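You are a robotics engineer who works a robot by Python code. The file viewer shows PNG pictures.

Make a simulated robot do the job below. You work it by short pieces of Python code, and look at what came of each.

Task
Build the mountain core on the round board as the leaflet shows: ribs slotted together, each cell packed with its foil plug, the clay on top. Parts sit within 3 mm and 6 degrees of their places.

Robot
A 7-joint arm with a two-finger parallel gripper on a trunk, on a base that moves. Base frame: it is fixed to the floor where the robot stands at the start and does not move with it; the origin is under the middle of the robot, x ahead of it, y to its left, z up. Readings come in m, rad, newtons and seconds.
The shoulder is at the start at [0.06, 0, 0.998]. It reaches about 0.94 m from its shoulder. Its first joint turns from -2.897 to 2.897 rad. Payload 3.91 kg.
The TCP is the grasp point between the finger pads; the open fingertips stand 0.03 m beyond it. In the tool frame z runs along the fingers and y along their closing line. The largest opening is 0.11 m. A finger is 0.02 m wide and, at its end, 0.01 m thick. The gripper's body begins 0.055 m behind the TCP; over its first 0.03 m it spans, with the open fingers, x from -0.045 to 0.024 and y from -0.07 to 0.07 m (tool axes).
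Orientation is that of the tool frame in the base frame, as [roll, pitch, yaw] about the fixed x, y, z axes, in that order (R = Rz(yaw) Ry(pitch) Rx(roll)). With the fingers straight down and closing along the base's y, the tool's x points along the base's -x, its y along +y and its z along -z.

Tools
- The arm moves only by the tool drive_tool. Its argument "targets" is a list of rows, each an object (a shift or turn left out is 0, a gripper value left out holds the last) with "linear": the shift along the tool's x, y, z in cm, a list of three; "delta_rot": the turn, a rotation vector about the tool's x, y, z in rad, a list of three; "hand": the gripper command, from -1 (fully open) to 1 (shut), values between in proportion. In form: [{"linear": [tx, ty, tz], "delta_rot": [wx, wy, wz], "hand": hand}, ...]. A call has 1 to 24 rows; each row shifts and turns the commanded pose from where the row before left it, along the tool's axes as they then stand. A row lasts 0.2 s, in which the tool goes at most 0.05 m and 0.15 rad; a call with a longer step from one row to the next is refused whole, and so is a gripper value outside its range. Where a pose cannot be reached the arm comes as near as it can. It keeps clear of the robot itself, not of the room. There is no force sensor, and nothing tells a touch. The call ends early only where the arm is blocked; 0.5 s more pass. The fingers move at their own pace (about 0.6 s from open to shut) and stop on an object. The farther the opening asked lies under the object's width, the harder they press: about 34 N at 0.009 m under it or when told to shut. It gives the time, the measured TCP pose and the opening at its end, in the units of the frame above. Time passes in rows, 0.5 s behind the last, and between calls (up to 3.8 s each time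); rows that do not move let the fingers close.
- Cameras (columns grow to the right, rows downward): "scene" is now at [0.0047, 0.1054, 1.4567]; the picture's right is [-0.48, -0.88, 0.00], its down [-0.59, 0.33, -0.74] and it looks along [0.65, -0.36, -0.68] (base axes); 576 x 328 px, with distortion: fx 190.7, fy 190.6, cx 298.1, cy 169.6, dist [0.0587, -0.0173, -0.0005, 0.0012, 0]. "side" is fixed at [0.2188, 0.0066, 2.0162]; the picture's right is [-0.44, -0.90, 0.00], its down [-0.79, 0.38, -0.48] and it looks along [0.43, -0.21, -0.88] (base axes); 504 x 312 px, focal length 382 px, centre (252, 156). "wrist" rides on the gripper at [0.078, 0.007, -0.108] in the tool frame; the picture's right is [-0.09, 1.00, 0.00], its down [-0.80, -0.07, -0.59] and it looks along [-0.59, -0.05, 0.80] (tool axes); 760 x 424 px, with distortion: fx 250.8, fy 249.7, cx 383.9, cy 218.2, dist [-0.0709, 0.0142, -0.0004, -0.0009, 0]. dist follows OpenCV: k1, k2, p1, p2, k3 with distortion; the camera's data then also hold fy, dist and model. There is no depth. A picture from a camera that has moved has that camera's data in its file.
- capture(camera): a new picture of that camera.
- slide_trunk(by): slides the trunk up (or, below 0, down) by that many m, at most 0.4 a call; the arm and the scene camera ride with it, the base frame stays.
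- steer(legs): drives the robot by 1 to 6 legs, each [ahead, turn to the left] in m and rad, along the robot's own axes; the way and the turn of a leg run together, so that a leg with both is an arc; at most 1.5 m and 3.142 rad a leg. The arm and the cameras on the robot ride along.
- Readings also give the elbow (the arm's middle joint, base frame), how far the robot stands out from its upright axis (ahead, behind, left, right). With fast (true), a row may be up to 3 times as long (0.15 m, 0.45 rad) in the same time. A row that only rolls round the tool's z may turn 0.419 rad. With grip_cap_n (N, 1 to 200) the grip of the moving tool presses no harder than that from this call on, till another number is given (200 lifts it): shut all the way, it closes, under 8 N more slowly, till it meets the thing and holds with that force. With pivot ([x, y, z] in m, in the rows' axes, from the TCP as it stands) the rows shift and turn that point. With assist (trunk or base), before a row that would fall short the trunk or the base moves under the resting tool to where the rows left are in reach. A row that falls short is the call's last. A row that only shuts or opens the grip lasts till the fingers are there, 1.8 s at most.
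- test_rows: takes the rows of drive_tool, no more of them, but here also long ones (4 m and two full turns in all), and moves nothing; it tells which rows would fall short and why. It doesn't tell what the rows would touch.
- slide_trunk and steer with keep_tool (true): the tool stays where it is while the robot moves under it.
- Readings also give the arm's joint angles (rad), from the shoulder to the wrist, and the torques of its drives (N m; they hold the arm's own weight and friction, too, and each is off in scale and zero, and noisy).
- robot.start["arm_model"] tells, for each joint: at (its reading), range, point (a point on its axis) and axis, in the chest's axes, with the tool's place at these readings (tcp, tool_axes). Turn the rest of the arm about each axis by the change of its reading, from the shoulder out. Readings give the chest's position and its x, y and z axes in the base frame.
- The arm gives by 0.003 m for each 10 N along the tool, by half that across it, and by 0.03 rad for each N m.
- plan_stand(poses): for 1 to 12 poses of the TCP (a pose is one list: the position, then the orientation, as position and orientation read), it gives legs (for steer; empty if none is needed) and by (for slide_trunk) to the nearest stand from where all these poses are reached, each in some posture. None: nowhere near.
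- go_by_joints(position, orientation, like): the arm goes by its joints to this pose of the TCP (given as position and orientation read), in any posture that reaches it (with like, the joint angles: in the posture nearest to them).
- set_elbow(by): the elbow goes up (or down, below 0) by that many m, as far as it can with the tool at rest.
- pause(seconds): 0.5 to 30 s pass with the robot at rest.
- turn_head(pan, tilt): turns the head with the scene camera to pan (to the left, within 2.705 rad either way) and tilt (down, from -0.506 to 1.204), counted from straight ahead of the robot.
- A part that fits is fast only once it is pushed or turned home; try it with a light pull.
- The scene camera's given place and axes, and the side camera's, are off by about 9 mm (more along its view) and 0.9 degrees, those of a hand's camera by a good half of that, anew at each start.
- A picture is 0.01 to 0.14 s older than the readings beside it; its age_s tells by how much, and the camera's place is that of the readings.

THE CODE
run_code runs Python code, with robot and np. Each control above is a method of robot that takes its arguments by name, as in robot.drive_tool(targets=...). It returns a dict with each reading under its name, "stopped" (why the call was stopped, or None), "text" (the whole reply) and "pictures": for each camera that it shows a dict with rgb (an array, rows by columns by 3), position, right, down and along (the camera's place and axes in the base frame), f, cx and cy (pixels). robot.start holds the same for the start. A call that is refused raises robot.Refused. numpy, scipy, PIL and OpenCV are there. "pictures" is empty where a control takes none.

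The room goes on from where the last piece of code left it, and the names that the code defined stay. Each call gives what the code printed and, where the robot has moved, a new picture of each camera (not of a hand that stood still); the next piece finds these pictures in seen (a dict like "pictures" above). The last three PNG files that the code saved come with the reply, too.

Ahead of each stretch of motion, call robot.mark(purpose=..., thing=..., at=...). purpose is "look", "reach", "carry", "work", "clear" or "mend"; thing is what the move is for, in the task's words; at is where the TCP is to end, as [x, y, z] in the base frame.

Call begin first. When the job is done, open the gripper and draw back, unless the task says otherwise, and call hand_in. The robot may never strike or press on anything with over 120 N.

Request:
begin()

```text
The code runs in /workdir/runs/start0.
clock: 0.0
position: [0.1563, -0.2927, 1.1085]
orientation: [3.142, 0.0, -3.14]
width: 0.1105
joint angles: [0.419, -0.269, -0.677, 2.059, -0.175, 1.297, -1.031]
joint torques: [0.57, -1.73, 1.57, -6.06, 0.01, 0.04, 0.0]
elbow: [-0.0165, 0.0084, 1.3719]
trunk travel left (down, up): [-0.443, 0.167]
robot x, y, heading: [-0.005, 0.0028, -0.003]
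stands out: [0.25, 0.25, 0.258, 0.363]
chest position: [0.0, -0.0006, 0.9976]
chest axes: [[1.0, 0.0, 0.0], [0.0, 1.0, 0.0], [0.0, 0.0, 1.0]]
head pan, tilt: [-0.503, 0.742]
at 0 s; pictures: scene, wrist, side
```

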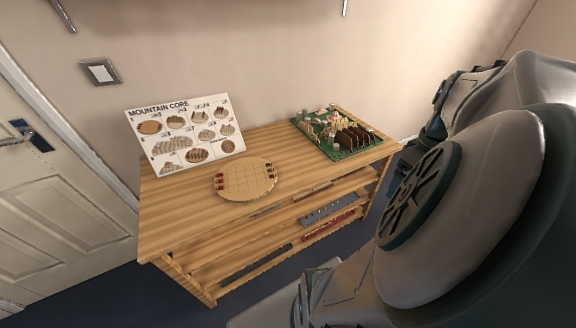

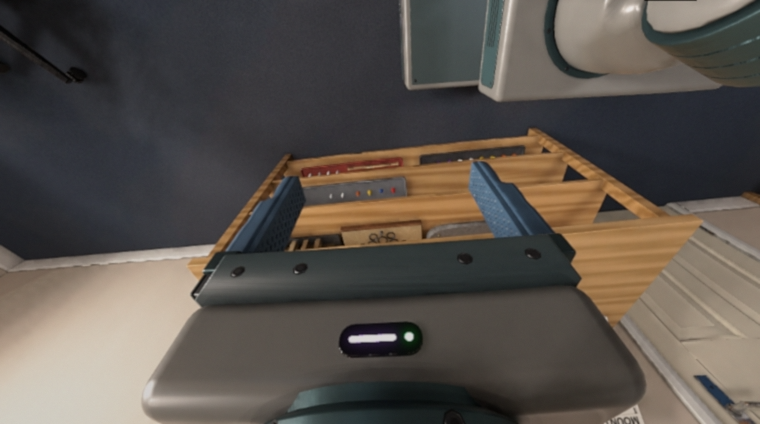

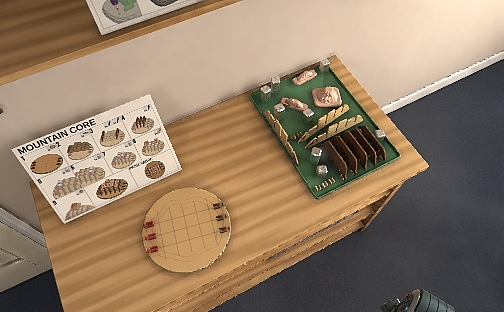

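```python
from PIL import Image
import cv2
print(robot.start.keys())
for k,v in robot.start.items():
    if k not in('pictures','text'): print(k,v)
P=robot.start['pictures']
for k,v in P.items():
    print(k,{a:b for a,b in v.items() if a!='rgb'})
def crop(rgb,box,s,name):
    im=Image.fromarray(rgb).crop(box)
    im=im.resize((im.width*s,im.height*s),Image.LANCZOS); im.save(name)
crop(P['side']['rgb'],(0,85,200,235),6,'a.png')
crop(P['side']['rgb'],(235,45,415,205),6,'b.png')
crop(P['scene']['rgb'],(115,80,400,210),5,'c.png')
```

```text
dict_keys(['stopped', 'text', 'clock', 'position', 'orientation', 'width', 'joint angles', 'joint torques', 'elbow', 'trunk travel left (down, up)', 'robot x, y, heading', 'stands out', 'chest position', 'chest axes', 'head pan, tilt', 'pictures', 'arm_model'])
stopped None
clock 0.0
position [0.1563, -0.2927, 1.1085]
orientation [3.142, 0.0, -3.14]
width 0.1105
joint angles [0.419, -0.269, -0.677, 2.059, -0.175, 1.297, -1.031]
joint torques [0.57, -1.73, 1.57, -6.06, 0.01, 0.04, 0.0]
elbow [-0.0165, 0.0084, 1.3719]
trunk travel left (down, up) [-0.443, 0.167]
robot x, y, heading [-0.005, 0.0028, -0.003]
stands out [0.25, 0.25, 0.258, 0.363]
chest position [0.0, -0.0006, 0.9976]
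chest axes [[1.0, 0.0, 0.0], [0.0, 1.0, 0.0], [0.0, 0.0, 1.0]]
head pan, tilt [-0.503, 0.742]
arm_model {'at': [0.41958, -0.26878, -0.67789, 2.05984, -0.17383, 1.29713, -1.03219], 'range': [[-2.86234, 2.86234], [-1.46608, 2.05949], [-2.56563, 2.56563], [0.03491, 2.56563], [-2.86234, 2.86234], [-2.00713, 2.00713], [-3.00197, 3.00197]], 'point': [[0.06, 0.0, -0.1599], [0.06, 0.0, 0.0001], [0.0324, 0.0123, 0.11], [-0.0159, 0.0079, 0.3742], [0.039, -0.0967, 0.3798], [0.1565, -0.2934, 0.3155], [0.1565, -0.2934, 0.2455]], 'axis': [[0.0, 0.0, -1.0], [0.4073, 0.9133, 0.0], [-0.2425, 0.1082, 0.9641], [0.8695, 0.465, 0.1665], [0.4938, -0.8265, -0.2703], [0.8585, 0.5128, 0.0001], [0.0, 0.0001, -1.0]], 'slides': [False, False, False, False, False, False, False], 'tcp': [0.1565, -0.2934, 0.1105], 'tool_axes': [[-1.0, 0.0001, 0.0], [0.0001, 1.0, 0.0001], [0.0, 0.0001, -1.0]]}
scene {'position': array([0.0047, 0.1054, 1.4567]), 'right': array([-0.4818, -0.8763,  0.    ]), 'down': array([-0.592 ,  0.3255, -0.7372]), 'along': array([ 0.646 , -0.3552, -0.6756]), 'f': 190.7, 'cx': 298.1, 'cy': 169.6, 'fy': 190.6, 'dist': array([ 0.0587, -0.0173, -0.0005,  0.0012,  0.    ]), 'model': 'radial', 'age_s': 0.028}
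wrist {'position': array([ 0.0788, -0.2873,  1.2171]), 'right': array([ 8.830e-02,  9.961e-01, -9.000e-04]), 'down': array([ 0.8017, -0.0706,  0.5935]), 'along': array([ 0.5911, -0.0531, -0.8048]), 'f': 250.8, 'cx': 383.9, 'cy': 218.2, 'fy': 249.7, 'dist': array([-0.0709,  0.0142, -0.0004, -0.0009,  0.    ]), 'model': 'radial', 'age_s': 0.035}
side {'position': array([0.2188, 0.0066, 2.0162]), 'right': array([-0.4359, -0.9   ,  0.    ]), 'down': array([-0.7889,  0.3821, -0.4813]), 'along': array([ 0.4331, -0.2098, -0.8766]), 'f': 382.2, 'cx': 252.0, 'cy': 156.0, 'age_s': 0.077}
at 0 s; pictures: a.png, b.png, c.png
```

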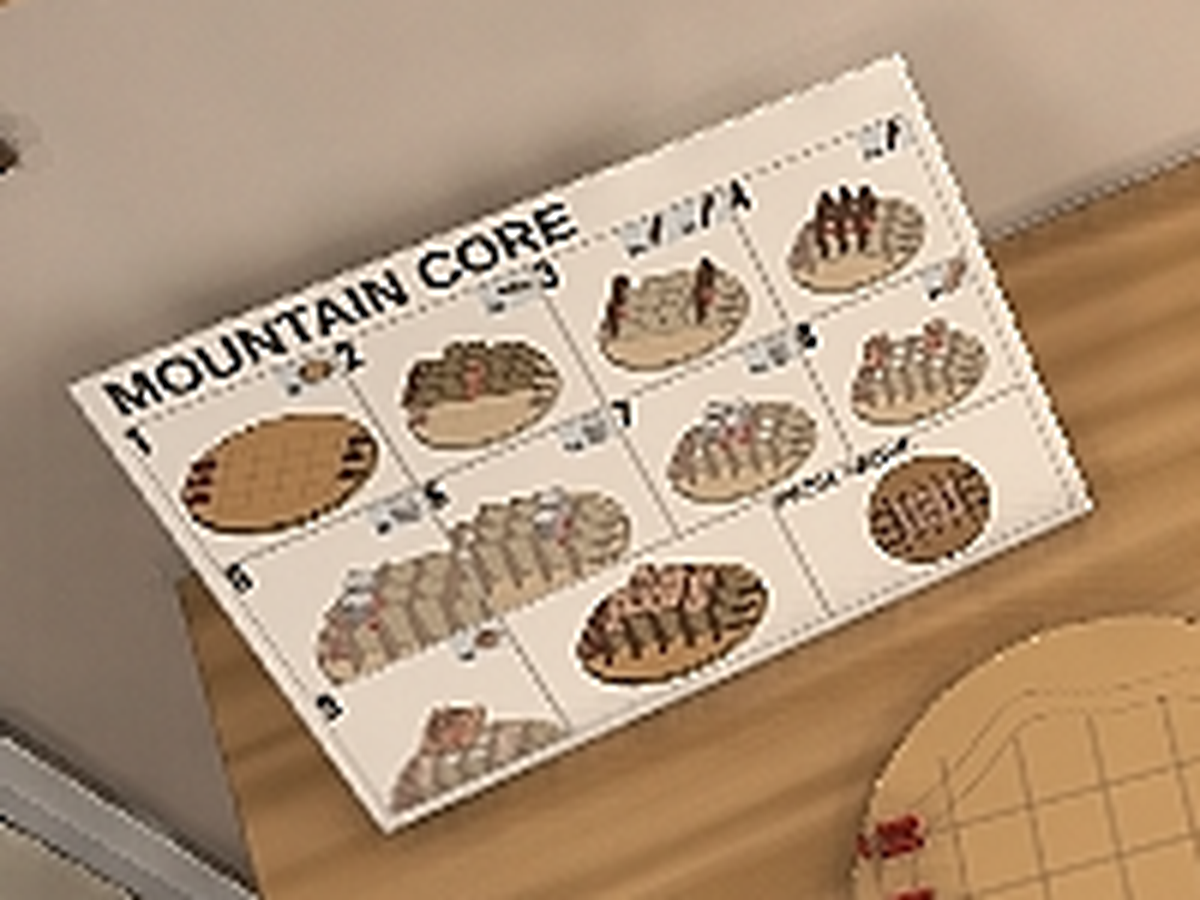

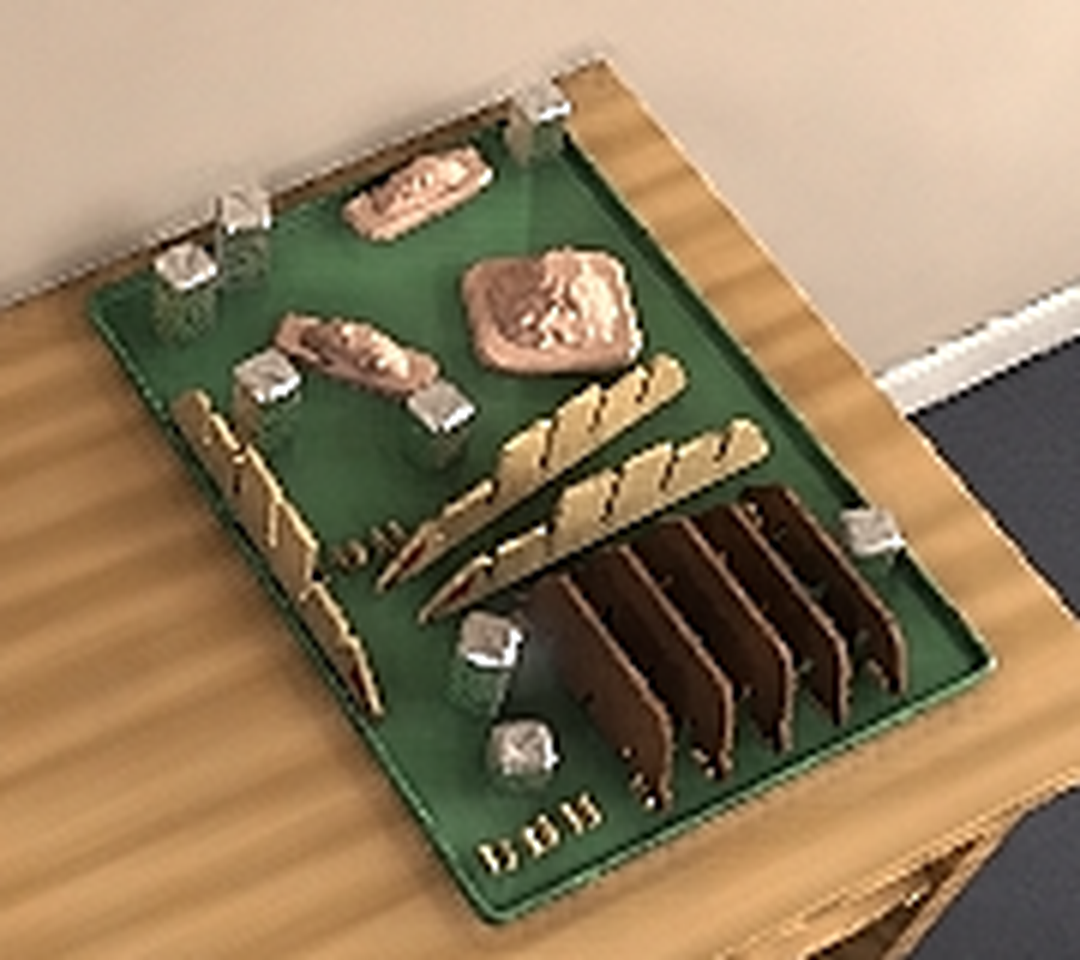

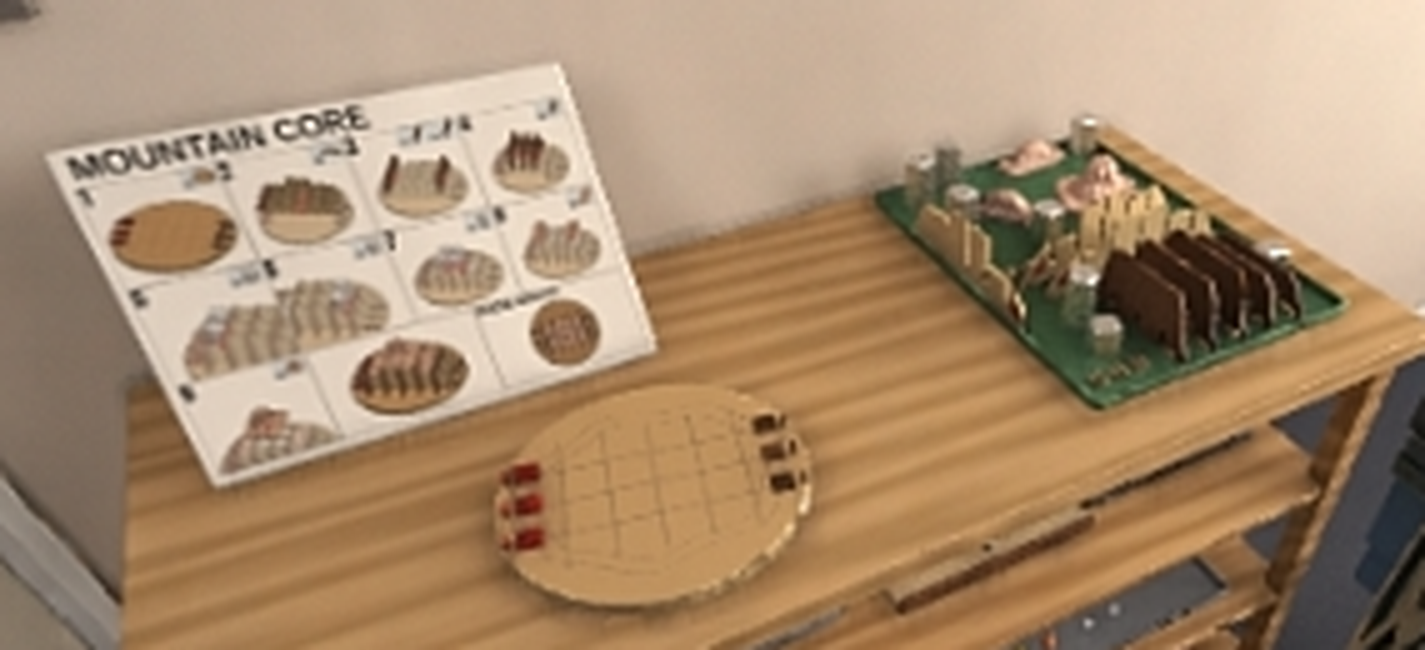

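```python
from scipy.spatial.transform import Rotation as Rot
from scipy.optimize import least_squares
np.set_printoptions(precision=4,suppress=True,linewidth=150)
def camR(c): return np.array([c['right'],c['down'],c['along']]).T
def camK(c): return np.array([[c['f'],0,c['cx']],[0,c.get('fy',c['f']),c['cy']],[0,0,1.]])
def camD(c): return np.array(c.get('dist',np.zeros(5)),float)
def ray(c,uv):
    p=cv2.undistortPointsIter(np.array([[uv]],float),camK(c),camD(c),None,None,(3,100,1e-10))[0,0]
    d=camR(c)@np.array([p[0],p[1],1.]); return np.array(c['position']),d/np.linalg.norm(d)
def proj(c,X):
    X=np.atleast_2d(np.array(X,float))
    Y=(X-np.array(c['position']))@camR(c)
    x=Y[:,0]/Y[:,2]; y=Y[:,1]/Y[:,2]; k1,k2,p1,p2,k3=camD(c)
    r2=x*x+y*y; s=1+k1*r2+k2*r2**2+k3*r2**3
    xd=x*s+2*p1*x*y+p2*(r2+2*x*x); yd=y*s+p1*(r2+2*y*y)+2*p2*x*y
    return np.c_[c['f']*xd+c['cx'],c.get('fy',c['f'])*yd+c['cy']]
def onz(c,uv,z):
    o,d=ray(c,uv); return o+d*(z-o[2])/d[2]
def tri(obs):
    A=np.zeros((3,3));b=np.zeros(3)
    for c,uv in obs:
        o,d=ray(c,uv);M=np.eye(3)-np.outer(d,d);A+=M;b+=M@o
    X=np.linalg.solve(A,b)
    return X,[float(np.round(np.linalg.norm(proj(c,X)[0]-uv),2)) for c,uv in obs]
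S0=P['scene'];D0=P['side']
def sc(x,y): return (115+x/5-.5,80+y/5-.5)
def sa(x,y): return (x/6-.5,85+y/6-.5)
def sb(x,y): return (235+x/6-.5,45+y/6-.5)
for n,a,b in [('leaf TL',sc(46,153),sa(68,385)),('leaf TR',sc(558,63),sa(898,52)),('leaf BR',sc(657,349),sa(1093,510)),('leaf BL',sc(217,488),sa(388,833)),
  ('tray FL',sc(1098,408),sb(495,922)),('tray FR',sc(1348,305),sb(997,662)),('tray BL',sc(876,195),sb(88,300)),
  ('red mid',sc(527,503),(152,237)),('brown mid',sc(775,450),(220,218)),('table FR',(403,147),(429,166)),('table BL',(140,157),(29.5,181))]:
    print(n,*tri([(S0,a),(D0,b)]))
crop(P['side']['rgb'],(130,175,245,280),9,'a.png')
crop(P['side']['rgb'],(0,0,250,90),5,'b.png')
```

```text
leaf TL [0.9777 0.3649 1.1053] [3.31, 4.0]
leaf TR [ 0.9949 -0.0356  1.1034] [1.7, 2.6]
leaf BR [ 0.8444 -0.039   0.8613] [1.25, 1.88]
leaf BL [0.8311 0.3588 0.8578] [2.56, 3.11]
tray FL [ 0.5591 -0.3998  0.8459] [0.67, 1.03]
tray FR [ 0.57   -0.7466  0.8475] [1.07, 1.69]
tray BL [ 1.0234 -0.3821  0.8683] [1.51, 2.59]
red mid [0.6596 0.1257 0.8788] [1.29, 1.69]
brown mid [ 0.6259 -0.0839  0.8745] [0.93, 1.34]
table FR [ 0.4986 -0.8262  0.8199] [0.95, 1.45]
table BL [1.0287 0.4299 0.8581] [2.41, 3.02]
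at 0 s; pictures: a.png, b.png
```

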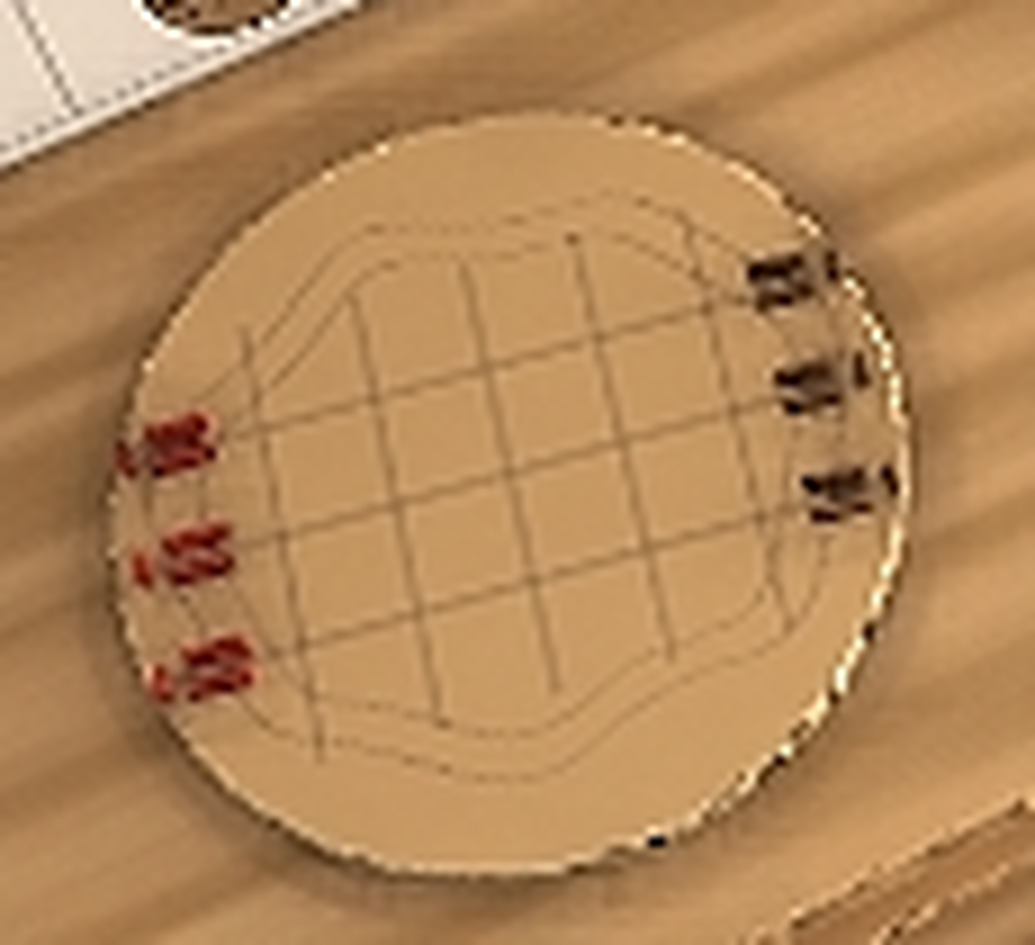

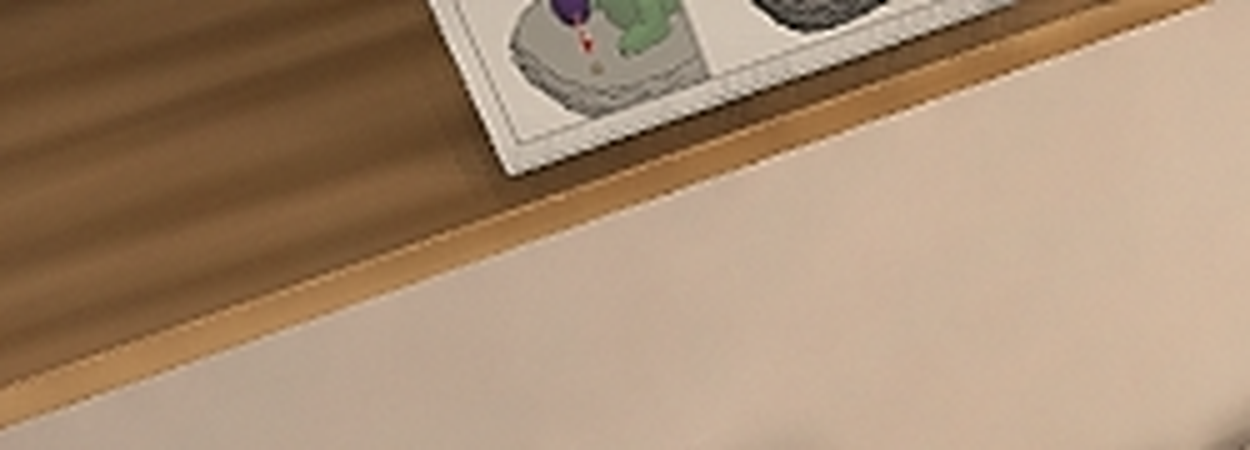

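```python
for n,a,b in [('p1',sc(917,162),sb(185,265)),('p2',sc(948,148),sb(243,205)),('p3',sc(1087,122),sb(540,100)),('p4',sc(962,193),sb(268,372)),('p5',sc(1048,208),sb(441,408)),
 ('p6',sc(1085,272),sb(490,637)),('p7',sc(1104,323),sb(523,745)),('p8',sc(1272,248),sb(870,528)),('peak',sc(1103,160),sb(565,280)),('clay1',sc(1035,145),sb(420,175)),('clay2',sc(1008,198),sb(355,345))]:
    print(n,*tri([(S0,a),(D0,b)]))
for n,uv in [('FL',(65,311)),('FR',(429,166)),('Fmid',(200,283)),('BR',(335.5,54)),('BL',(29.5,181))]:
    print(n,onz(D0,uv,0.85))
for n,uv in [('FL',(138,260)),('FR',(403,147)),('BL',(140,157)),('BR',(334,103))]:
    print(n,onz(S0,uv,0.85))
for uv in [(216,305),(211,309),(362,228),(366,228)]: print(onz(S0,uv,0.0))
W0=P['wrist']
for uv in [(190,266),(700,217)]: print(onz(W0,uv,0.85))
for uv in [(288,155),(532,129),(404,88),(484,88)]: print(onz(W0,uv,0.0))
crop(P['wrist']['rgb'],(150,0,760,300),2,'a.png')
```

```text
p1 [ 0.989  -0.4272  0.9168] [0.99, 1.72]
p2 [ 1.0188 -0.4858  0.9096] [1.39, 2.44]
p3 [ 1.0206 -0.7056  0.896 ] [1.6, 2.86]
p4 [ 0.8975 -0.4369  0.9145] [1.19, 2.01]
p5 [ 0.8383 -0.5215  0.9008] [1.08, 1.82]
p6 [ 0.685  -0.4621  0.9147] [1.16, 1.86]
p7 [ 0.6315 -0.4542  0.8853] [0.76, 1.2]
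p8 [ 0.6653 -0.7137  0.8804] [1.19, 1.94]
peak [ 0.8763 -0.6265  0.9199] [1.08, 1.86]
clay1 [ 1.0015 -0.607   0.8934] [1.73, 3.06]
clay2 [ 0.9091 -0.508   0.8847] [1.57, 2.68]
FL [0.574  0.4261 0.85  ]
FR [ 0.495  -0.8021  0.85  ]
Fmid [0.4779 0.0512 0.85  ]
BR [ 1.0736 -0.7859  0.85  ]
BL [1.0346 0.4421 0.85  ]
FL [0.463  0.4079 0.85  ]
FR [ 0.4724 -0.7858  0.85  ]
BL [1.0399 0.4245 0.85  ]
BR [ 1.1029 -0.8052  0.85  ]
[0.5446 0.3966 0.    ]
[0.5389 0.4272 0.    ]
[ 0.5024 -0.7804  0.    ]
[ 0.4868 -0.8097  0.    ]
[ 0.4431 -0.7529  0.85  ]
[0.4009 0.3132 0.85  ]
[ 0.5256 -0.8229  0.    ]
[0.4934 0.404  0.    ]
[ 0.266  -0.2155  0.    ]
[0.2918 0.1404 0.    ]
at 0 s; pictures: a.png
```

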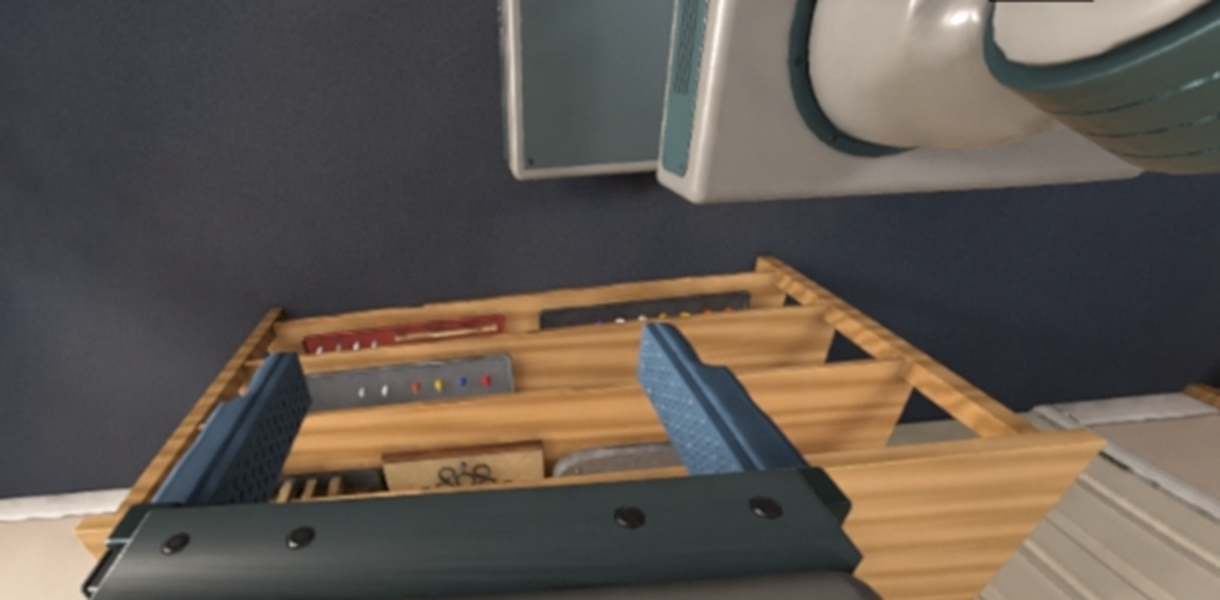

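```python
print(tri([(W0,(701,218)),(S0,(138,260))]))
print(tri([(W0,(188.5,263)),(S0,(403,147)),(D0,(429,166))]))
for z in (0.8,0.82):
  print(z)
  for n,uv in [('FR',(429,166)),('Fmid',(200,283)),('BR',(335.5,54)),('BL',(29.5,181)),('board',(186.5,229.5)),('trayFL',sb(495,922)),('trayFR',sb(997,662)),('trayBL',sb(88,300))]:
    print(n,onz(D0,uv,z))
```

```text
(array([0.4841, 0.4344, 0.789 ]), [8.35, 6.35])
(array([ 0.5055, -0.8443,  0.7925]), [6.01, 2.77, 1.17])
0.8
FR [ 0.5068 -0.8368  0.8   ]
Fmid [0.489  0.0531 0.8   ]
BR [ 1.1103 -0.8199  0.8   ]
BL [1.0696 0.4608 0.8   ]
board [0.6657 0.0291 0.8   ]
trayFL [ 0.5745 -0.4129  0.8   ]
trayFR [ 0.5884 -0.7731  0.8   ]
trayBL [ 1.076  -0.3961  0.8   ]
0.82
FR [ 0.5021 -0.8229  0.82  ]
Fmid [0.4845 0.0523 0.82  ]
BR [ 1.0956 -0.8063  0.82  ]
BL [1.0556 0.4533 0.82  ]
board [0.6583 0.0287 0.82  ]
trayFL [ 0.5687 -0.406   0.82  ]
trayFR [ 0.5823 -0.7603  0.82  ]
trayBL [ 1.0619 -0.3895  0.82  ]
at 0 s; pictures: none, as the robot has not moved
```

```python
LOG=[]  # all pictures with readings
def keep(tag,r,pics):
    for k,v in pics.items():
        LOG.append(dict(tag=tag,cam=k,pic=v,pos=np.array(r['position']),ori=np.array(r['orientation']),q=np.array(r['joint angles'])))
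keep('start',robot.start,P)
robot.mark(purpose='reach',thing='stand at the table between the round board and the tray',at=[0.38,-0.73,1.21])
r=robot.slide_trunk(by=0.1); print(r['text'])
r=robot.steer(legs=[[0,-1.35],[0.323,0],[0.216,1.35]]); print(r['text'])
r=robot.turn_head(pan=0.25,tilt=0.95); print(r['text'])
```

```text
clock: 1.8
position: [0.1571, -0.2931, 1.2072]
orientation: [3.142, 0.0, -3.14]
width: 0.1105
joint angles: [0.417, -0.269, -0.681, 2.061, -0.175, 1.297, -1.031]
joint torques: [0.53, -1.87, 1.55, -6.12, 0.0, 0.17, 0.05]
elbow: [-0.0123, 0.0088, 1.4725]
trunk travel left (down, up): [-0.543, 0.067]
robot x, y, heading: [-0.005, 0.0028, -0.003]
stands out: [0.25, 0.25, 0.258, 0.363]
chest position: [0.0001, 0.0016, 1.0981]
chest axes: [[1.0, 0.0, 0.0001], [0.0, 1.0, -0.0001], [-0.0001, 0.0001, 1.0]]
head pan, tilt: [-0.503, 0.742]
clock: 10.6
position: [0.3679, -0.7413, 1.2087]
orientation: [-3.141, 0.001, 3.122]
width: 0.1105
joint angles: [0.417, -0.269, -0.679, 2.059, -0.175, 1.297, -1.03]
joint torques: [0.55, -1.65, 1.28, -6.0, 0.01, 0.08, -0.01]
elbow: [0.2041, -0.4356, 1.4699]
trunk travel left (down, up): [-0.543, 0.067]
robot x, y, heading: [0.2171, -0.4464, -0.017]
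stands out: [0.256, 0.258, 0.258, 0.363]
chest position: [0.2171, -0.4451, 1.0978]
chest axes: [[0.9998, -0.0205, 0.0], [0.0205, 0.9998, 0.0], [0.0, 0.0, 1.0]]
head pan, tilt: [-0.503, 0.742]
clock: 12.1
position: [0.3677, -0.7413, 1.2087]
orientation: [-3.141, 0.001, 3.122]
width: 0.1105
joint angles: [0.417, -0.269, -0.679, 2.059, -0.175, 1.297, -1.03]
joint torques: [0.29, -1.51, 1.29, -6.27, -0.01, 0.07, 0.02]
elbow: [0.2005, -0.4377, 1.4729]
trunk travel left (down, up): [-0.543, 0.067]
robot x, y, heading: [0.2169, -0.4464, -0.017]
stands out: [0.256, 0.258, 0.26, 0.363]
chest position: [0.2169, -0.4451, 1.0978]
chest axes: [[0.9998, -0.0206, 0.0], [0.0206, 0.9998, 0.0], [0.0, 0.0, 1.0]]
head pan, tilt: [0.248, 0.951]
at 12 s; pictures: scene, wrist, side
```

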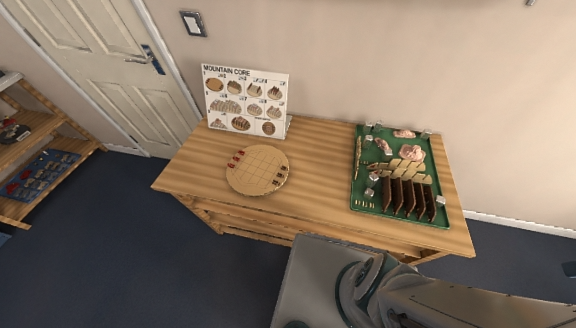

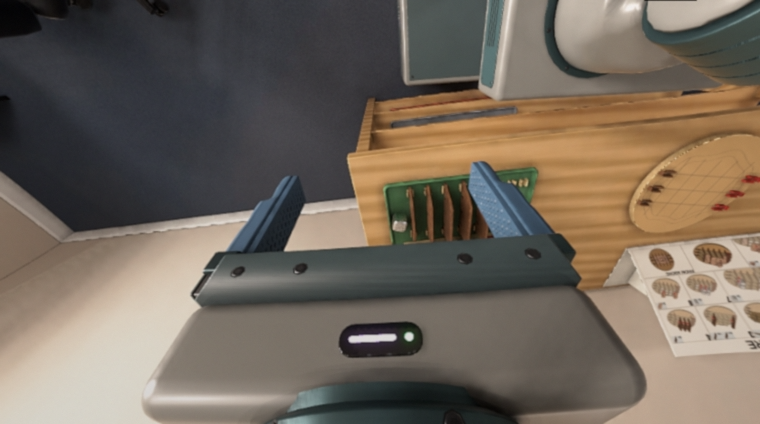

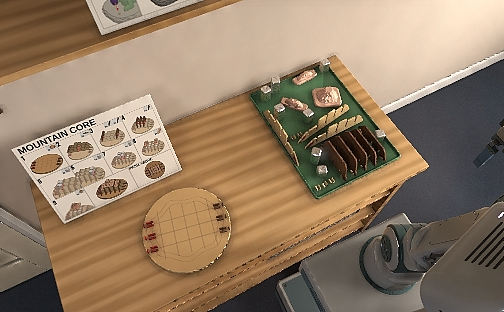

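```python
keep('stand',r,seen)
S1=seen['scene'];W1=seen['wrist'];D1=seen['side']
for n,o in [('leaf TR',[(S0,sc(558,63)),(D0,sa(898,52)),(S1,(289,74)),(W1,(674,356))]),('leaf BR',[(S0,sc(657,349)),(D0,sa(1093,510)),(S1,(284.5,139)),(W1,(629,249))]),
 ('leaf TL',[(S0,sc(46,153)),(D0,sa(68,385)),(S1,(202,63.5))]),('leaf BL',[(S0,sc(217,488)),(D0,sa(388,833)),(S1,(208,128))]),
 ('table FR',[(W0,(188.5,263)),(S0,(403,147)),(D0,(429,166)),(W1,(347.5,154)),(S1,(475.5,256))]),
 ('table FR w',[(W0,(188.5,263)),(W1,(347.5,154))]),
 ('tray FL',[(S0,sc(1098,408)),(D0,sb(495,922)),(S1,(350,209)),(W1,(538,168))])]:
    print(n,*tri(o))
R0=np.diag([-1.,1,-1])
def Rt(psi=0,tilt=0,side=0):
    return Rot.from_euler('z',psi).as_matrix()@Rot.from_euler('y',-tilt).as_matrix()@Rot.from_euler('x',side).as_matrix()@R0
def Rof(o): return Rot.from_euler('xyz',o).as_matrix()
AM=robot.start['arm_model']
def fk(q):
    T=np.eye(4)
    for i in range(7):
        a=np.array(AM['axis'][i]);a=a/np.linalg.norm(a);p=np.array(AM['point'][i])
        Ri=Rot.from_rotvec(a*(q[i]-AM['at'][i])).as_matrix();Ti=np.eye(4);Ti[:3,:3]=Ri;Ti[:3,3]=p-Ri@p;T=T@Ti
    E=np.eye(4);E[:3,:3]=np.array(AM['tool_axes']).T;E[:3,3]=AM['tcp']
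    return T@E
def fkw(r):
    C=np.eye(4);C[:3,:3]=np.array(r['chest axes']).T;C[:3,3]=r['chest position']
    return C@fk(r['joint angles'])
print(fkw(r)[:3,3],r['position'])
for c,rr in ((W0,robot.start),(W1,r)):
    R=Rof(rr['orientation']); print(R.T@(c['position']-np.array(rr['position'])),'\n',R.T@camR(c))
print(r['orientation'],r['position'],r['joint angles'])
crop(S1['rgb'],(190,55,460,235),5,'a.png')
```

```text
leaf TR [ 1.0299 -0.0411  1.0731] [3.64, 4.09, 3.68, 12.83]
leaf BR [ 0.8773 -0.0463  0.8194] [2.75, 3.95, 2.89, 7.62]
leaf TL [1.0012 0.3666 1.093 ] [1.48, 6.72, 2.98]
leaf BL [0.8499 0.3614 0.8423] [1.56, 5.09, 2.14]
table FR [ 0.5023 -0.8378  0.7981] [6.42, 2.61, 1.44, 5.31, 3.5]
table FR w [ 0.4979 -0.8373  0.7818] [0.6, 0.67]
tray FL [ 0.5693 -0.4109  0.8216] [1.96, 1.51, 2.67, 6.4]
[ 0.3676 -0.7419  1.2086] [0.3677, -0.7413, 1.2087]
[ 0.0775  0.0055 -0.1086] 
 [[-0.0899 -0.8016 -0.591 ]
 [ 0.996  -0.0721 -0.0537]
 [ 0.0005 -0.5935  0.8048]]
[ 0.0779  0.0066 -0.1088] 
 [[-0.0884 -0.801  -0.5921]
 [ 0.9961 -0.0711 -0.0525]
 [-0.0001 -0.5945  0.8041]]
[-3.141, 0.001, 3.122] [0.3677, -0.7413, 1.2087] [0.417, -0.269, -0.679, 2.059, -0.175, 1.297, -1.03]
at 12 s; pictures: a.png
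```

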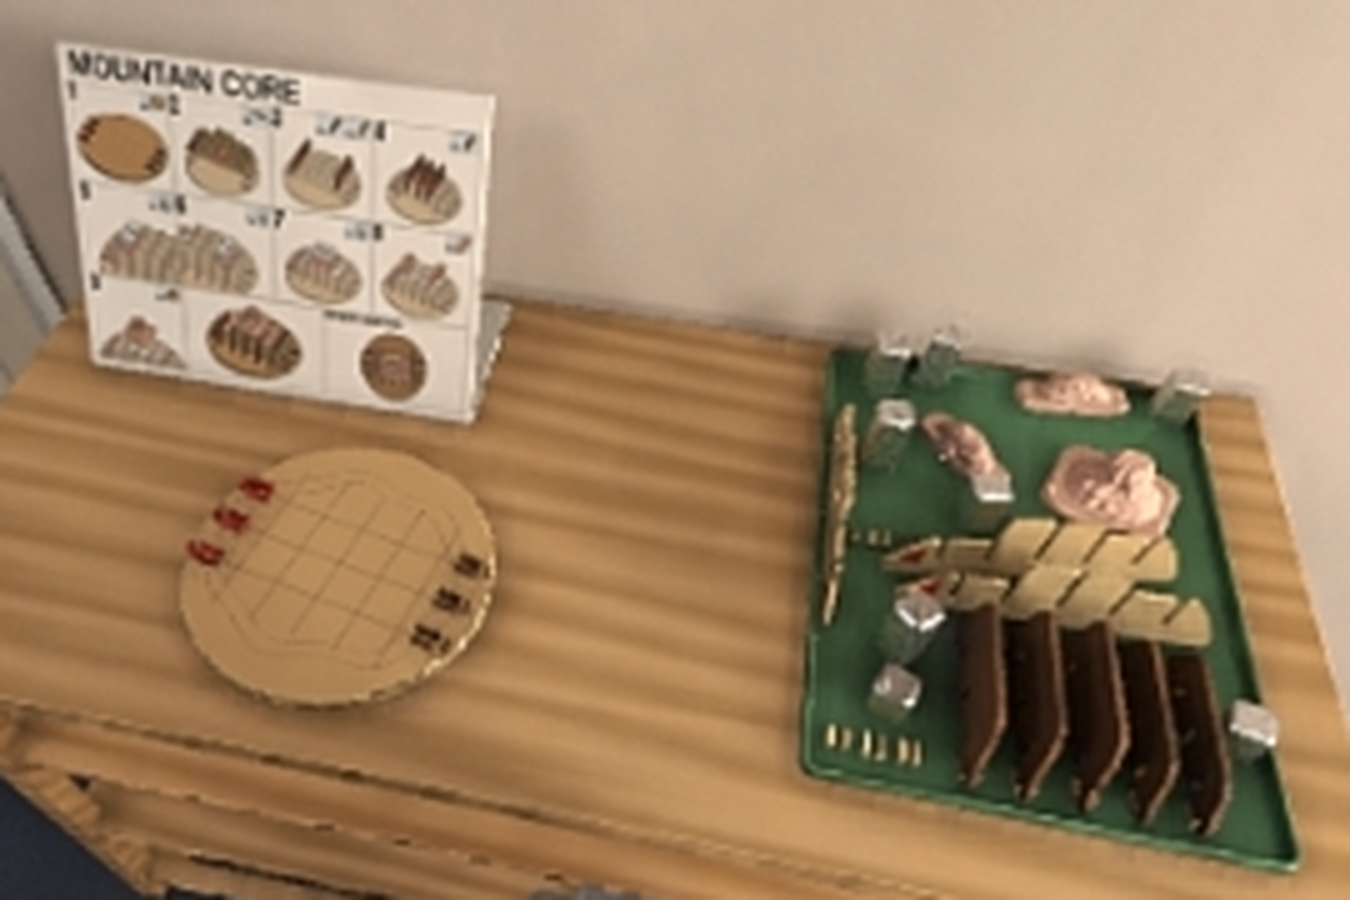

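```python
from scipy.spatial.transform import Slerp
CMD=dict(p=np.array([0.3677,-0.7416,1.2086]),R=Rof([np.pi,0,3.122]),h=-1.0)
def hand_of(w): return float(np.clip(1-2*w/0.11,-1,1))
def mkrows(wps,start=None,v=0.04,w=0.12,ease=True,blend=0.0):
    """wps: list of (p,R,hand or None). returns rows, poses"""
    st=start or CMD
    ps=[np.array(st['p'],float)];Rs=[st['R']];hs=[st['h']]
    for p,R,h in wps:
        ps.append(np.array(p,float));Rs.append(Rs[-1] if R is None else R);hs.append(hs[-1] if h is None else h)
    vs=v if hasattr(v,'__len__') else [v]*len(wps)
    L=[max(np.linalg.norm(ps[i+1]-ps[i])/vs[i],Rot.from_matrix(Rs[i].T@Rs[i+1]).magnitude()/w,1e-6) for i in range(len(wps))]
    s=np.r_[0,np.cumsum(L)];tot=s[-1]
    if ease and tot>1.5:
        n=int(np.ceil(tot+1));wt=np.ones(n);wt[0]=wt[-1]=0.5
    else:
        n=int(np.ceil(tot-1e-9));n=max(n,1);wt=np.ones(n)
    t=np.cumsum(wt)/wt.sum()*tot
    sl=Slerp(s,Rot.from_matrix(np.array(Rs)));ps=np.array(ps)
    def pat(x): return np.array([np.interp(x,s,ps[:,k]) for k in range(3)])
    rows=[];poses=[];p=ps[0];R=Rs[0]
    for x in t:
        x=min(x,tot)
        b=min(blend,x,tot-x)
        pn=np.mean([pat(x+d) for d in np.linspace(-b,b,9)],0) if b>0 else pat(x)
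        Rn=sl([x]).as_matrix()[0];h=float(np.interp(x,s,hs))
        rows.append(dict(linear=[float(a) for a in R.T@(pn-p)*100],delta_rot=[float(a) for a in Rot.from_matrix(R.T@Rn).as_rotvec()],hand=h))
        p,R=pn,Rn;poses.append((p,R,h))
    return rows,poses
HIST=[]
def report(r):
    p=np.array(r['position']);R=Rof(r['orientation']);T=fkw(r)
    print('t',r['clock'],'pos',p,'meas-cmd mm',np.round((p-CMD['p'])*1e3,1),'fk-cmd',np.round((T[:3,3]-CMD['p'])*1e3,1),'rot deg',np.round(np.degrees(Rot.from_matrix(R@CMD['R'].T).as_rotvec()),2),'w',r['width'],'stop',r['stopped'])
    print('   q',r['joint angles'],'tau',r['joint torques'],'elbow',r['elbow'])
def run(rows,poses,tag='',**kw):
    global last
    for i in range(0,len(rows),24):
        r=robot.drive_tool(targets=rows[i:i+24],**kw)
        p,R,h=poses[min(i+24,len(rows))-1];CMD.update(p=p,R=R,h=h)
        last=r;HIST.append(dict(tag=tag,r={k:v for k,v in r.items() if k!='pictures'},cmd=dict(CMD)))
        report(r)
        if r['stopped']: print(r['text']); raise RuntimeError('stopped')
    return r
def move(wps,tag='',v=0.04,w=0.12,blend=0.0,ease=True,**kw):
    rows,poses=mkrows(wps,v=v,w=w,blend=blend,ease=ease)
    return run(rows,poses,tag,**kw)
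def test(wps,**kw):
    rows,poses=mkrows(wps,**kw)
    if len(rows)>24: rows,poses=mkrows(wps,v=0.12,w=0.4)
    t=robot.test_rows(targets=rows);print(len(rows),t['text']);return t
PIC={}
def snap(tag,cams=('wrist',)):
    for c in cams:
        r=robot.capture(camera=c);pic=r['pictures'][c]
        PIC[tag if c=='wrist' else tag+'_'+c]=dict(pic,cmd=dict(CMD),r={k:v for k,v in r.items() if k!='pictures'},last={k:v for k,v in last.items() if k!='pictures'})
    return PIC.get(tag)
last=r
test([([0.70,-0.58,1.10],Rt(0),None),([0.66,-0.05,1.03],Rt(0.3,0.1),None),([0.76,0.05,1.03],Rt(0,0.7),None),([0.76,0.22,1.03],Rt(0.15,0.7),None)])
robot.mark(purpose='look',thing='leaflet, by way of the tray of parts',at=[0.70,-0.58,1.10])
move([([0.70,-0.58,1.10],Rt(0),None)],'overtray')
c=snap('tray1');print(c['r'].keys())
Image.fromarray(c['rgb']).rotate(180).resize((1520,848),Image.LANCZOS).save('a.png')
```

```text
12 would fall short: row 12 (row 12: the arm is stretched; short by 0.01 m and 0.0 rad; no clear posture reaches the last pose from here; it does with the base 0.2 m ahead and 0.0 to the left; it does with the tool turned by [0.401, 0.052, 0.332] rad about the base axes; with assist the robot looks for a place from which the rows are in reach)
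t 14.8 pos [ 0.7002 -0.5798  1.099 ] meas-cmd mm [ 0.2  0.2 -1. ] fk-cmd [-0.2 -0.1 -0.7] rot deg [-0.15  0.06 -0.15] w 0.1105 stop None
   q [0.086, 0.246, -0.232, 1.89, 0.065, 1.014, -0.361] tau [0.53, -10.16, -0.17, -6.03, 0.15, -0.02, -0.02] elbow [0.4045, -0.4706, 1.4558]
dict_keys(['stopped', 'text', 'taken'])
at 15 s; pictures: scene, wrist, side, a.png
```

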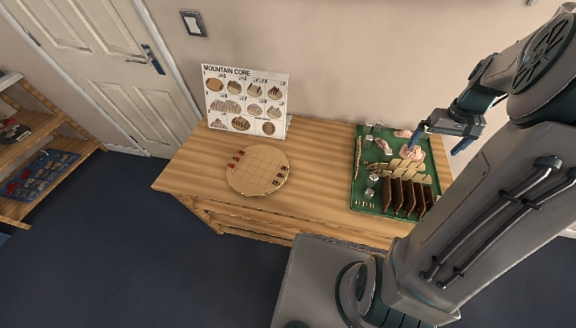

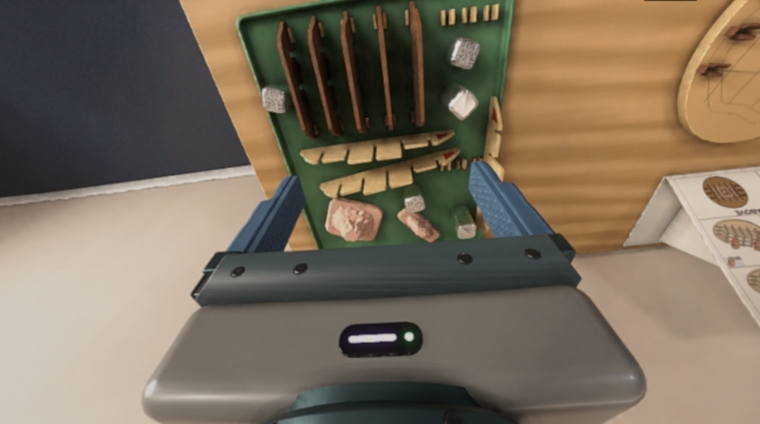

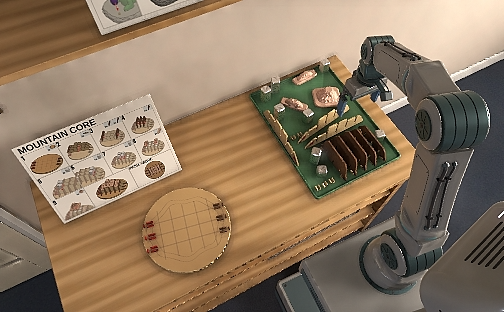

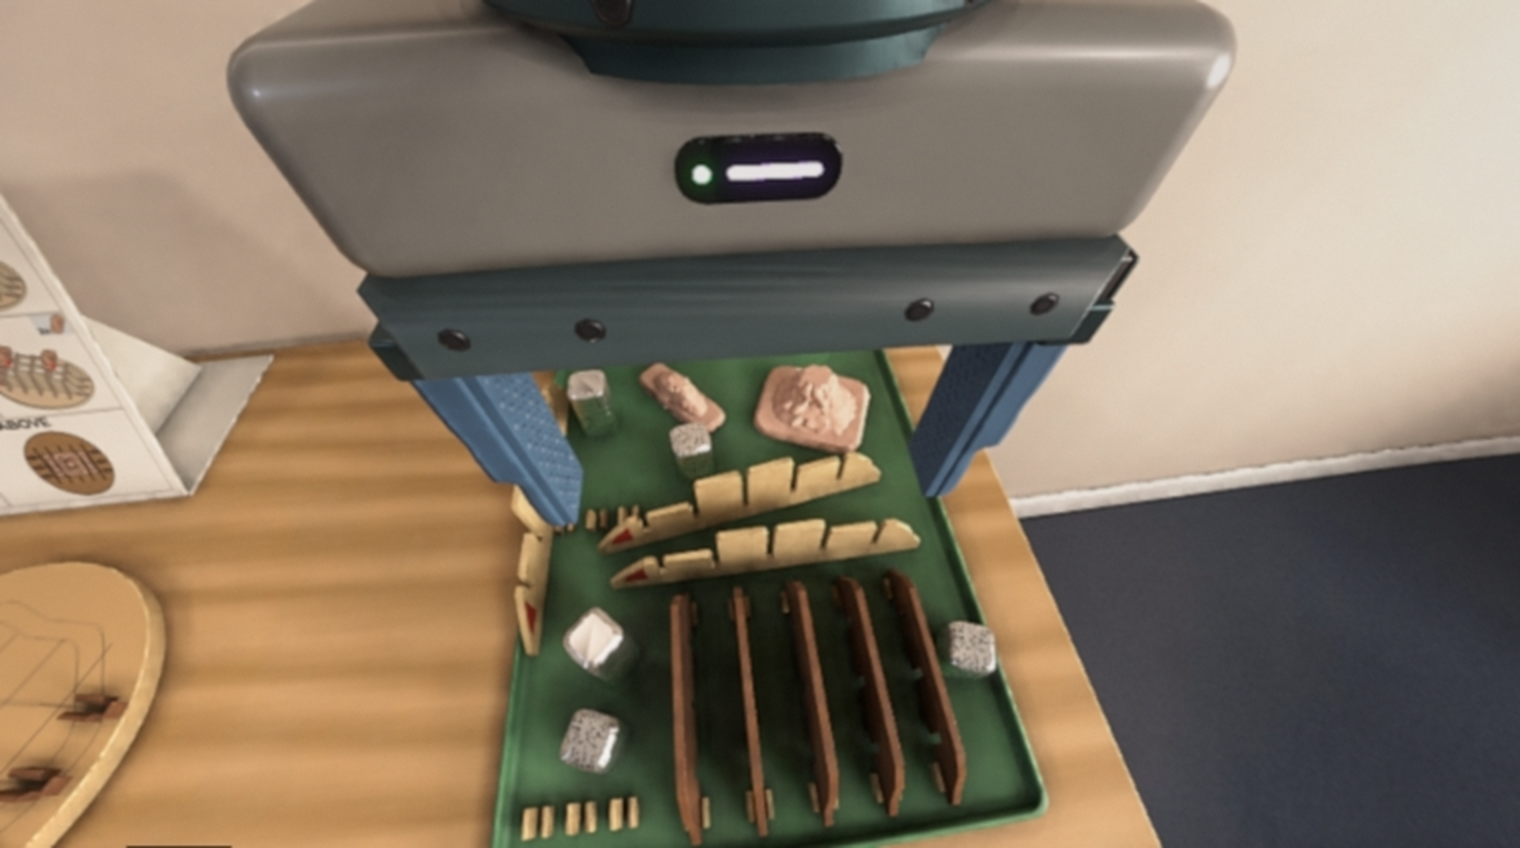

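```python
test([([0.63,0.0,0.99],Rt(0.15),None),([0.865,0.12,1.032],Rt(0.25,0.73),None)])
robot.mark(purpose='look',thing='leaflet, by way of the round board',at=[0.865,0.12,1.032])
move([([0.63,0.0,0.99],Rt(0.15),None)],'overboard',v=0.047)
c=snap('board1')
Image.fromarray(c['rgb']).rotate(180).resize((1520,848),Image.LANCZOS).save('a.png')
move([([0.865,0.12,1.032],Rt(0.25,0.73),None)],'leaflet',v=0.045)
c=snap('leaf1')
Image.fromarray(c['rgb']).rotate(180).crop((100,160,660,424)).resize((1680,792),Image.LANCZOS).save('b.png')
```

```text
23 every row is in reach
t 18.1 pos [ 0.6298 -0.0002  0.9886] meas-cmd mm [-0.2 -0.2 -1.4] fk-cmd [ 0.1 -1.3 -0.8] rot deg [-0.35  0.18 -0.37] w 0.1105 stop None
   q [-0.85, 0.672, 0.106, 1.539, -0.086, 0.941, 0.82] tau [0.4, -16.26, 1.03, -5.41, 0.17, -0.07, -0.04] elbow [0.4547, -0.2445, 1.371]
t 20.2 pos [0.8683 0.1205 1.0305] meas-cmd mm [ 3.3  0.5 -1.5] fk-cmd [ 3.4  0.2 -1.9] rot deg [-0.19  0.13 -0.39] w 0.1105 stop None
   q [-0.935, 1.105, -0.157, 0.728, -0.405, 0.75, 0.86] tau [-0.04, -21.44, -0.8, -6.46, -0.56, -0.48, 0.06] elbow [0.4991, -0.1663, 1.2361]
at 20 s; pictures: scene, wrist, side, a.png, b.png
```

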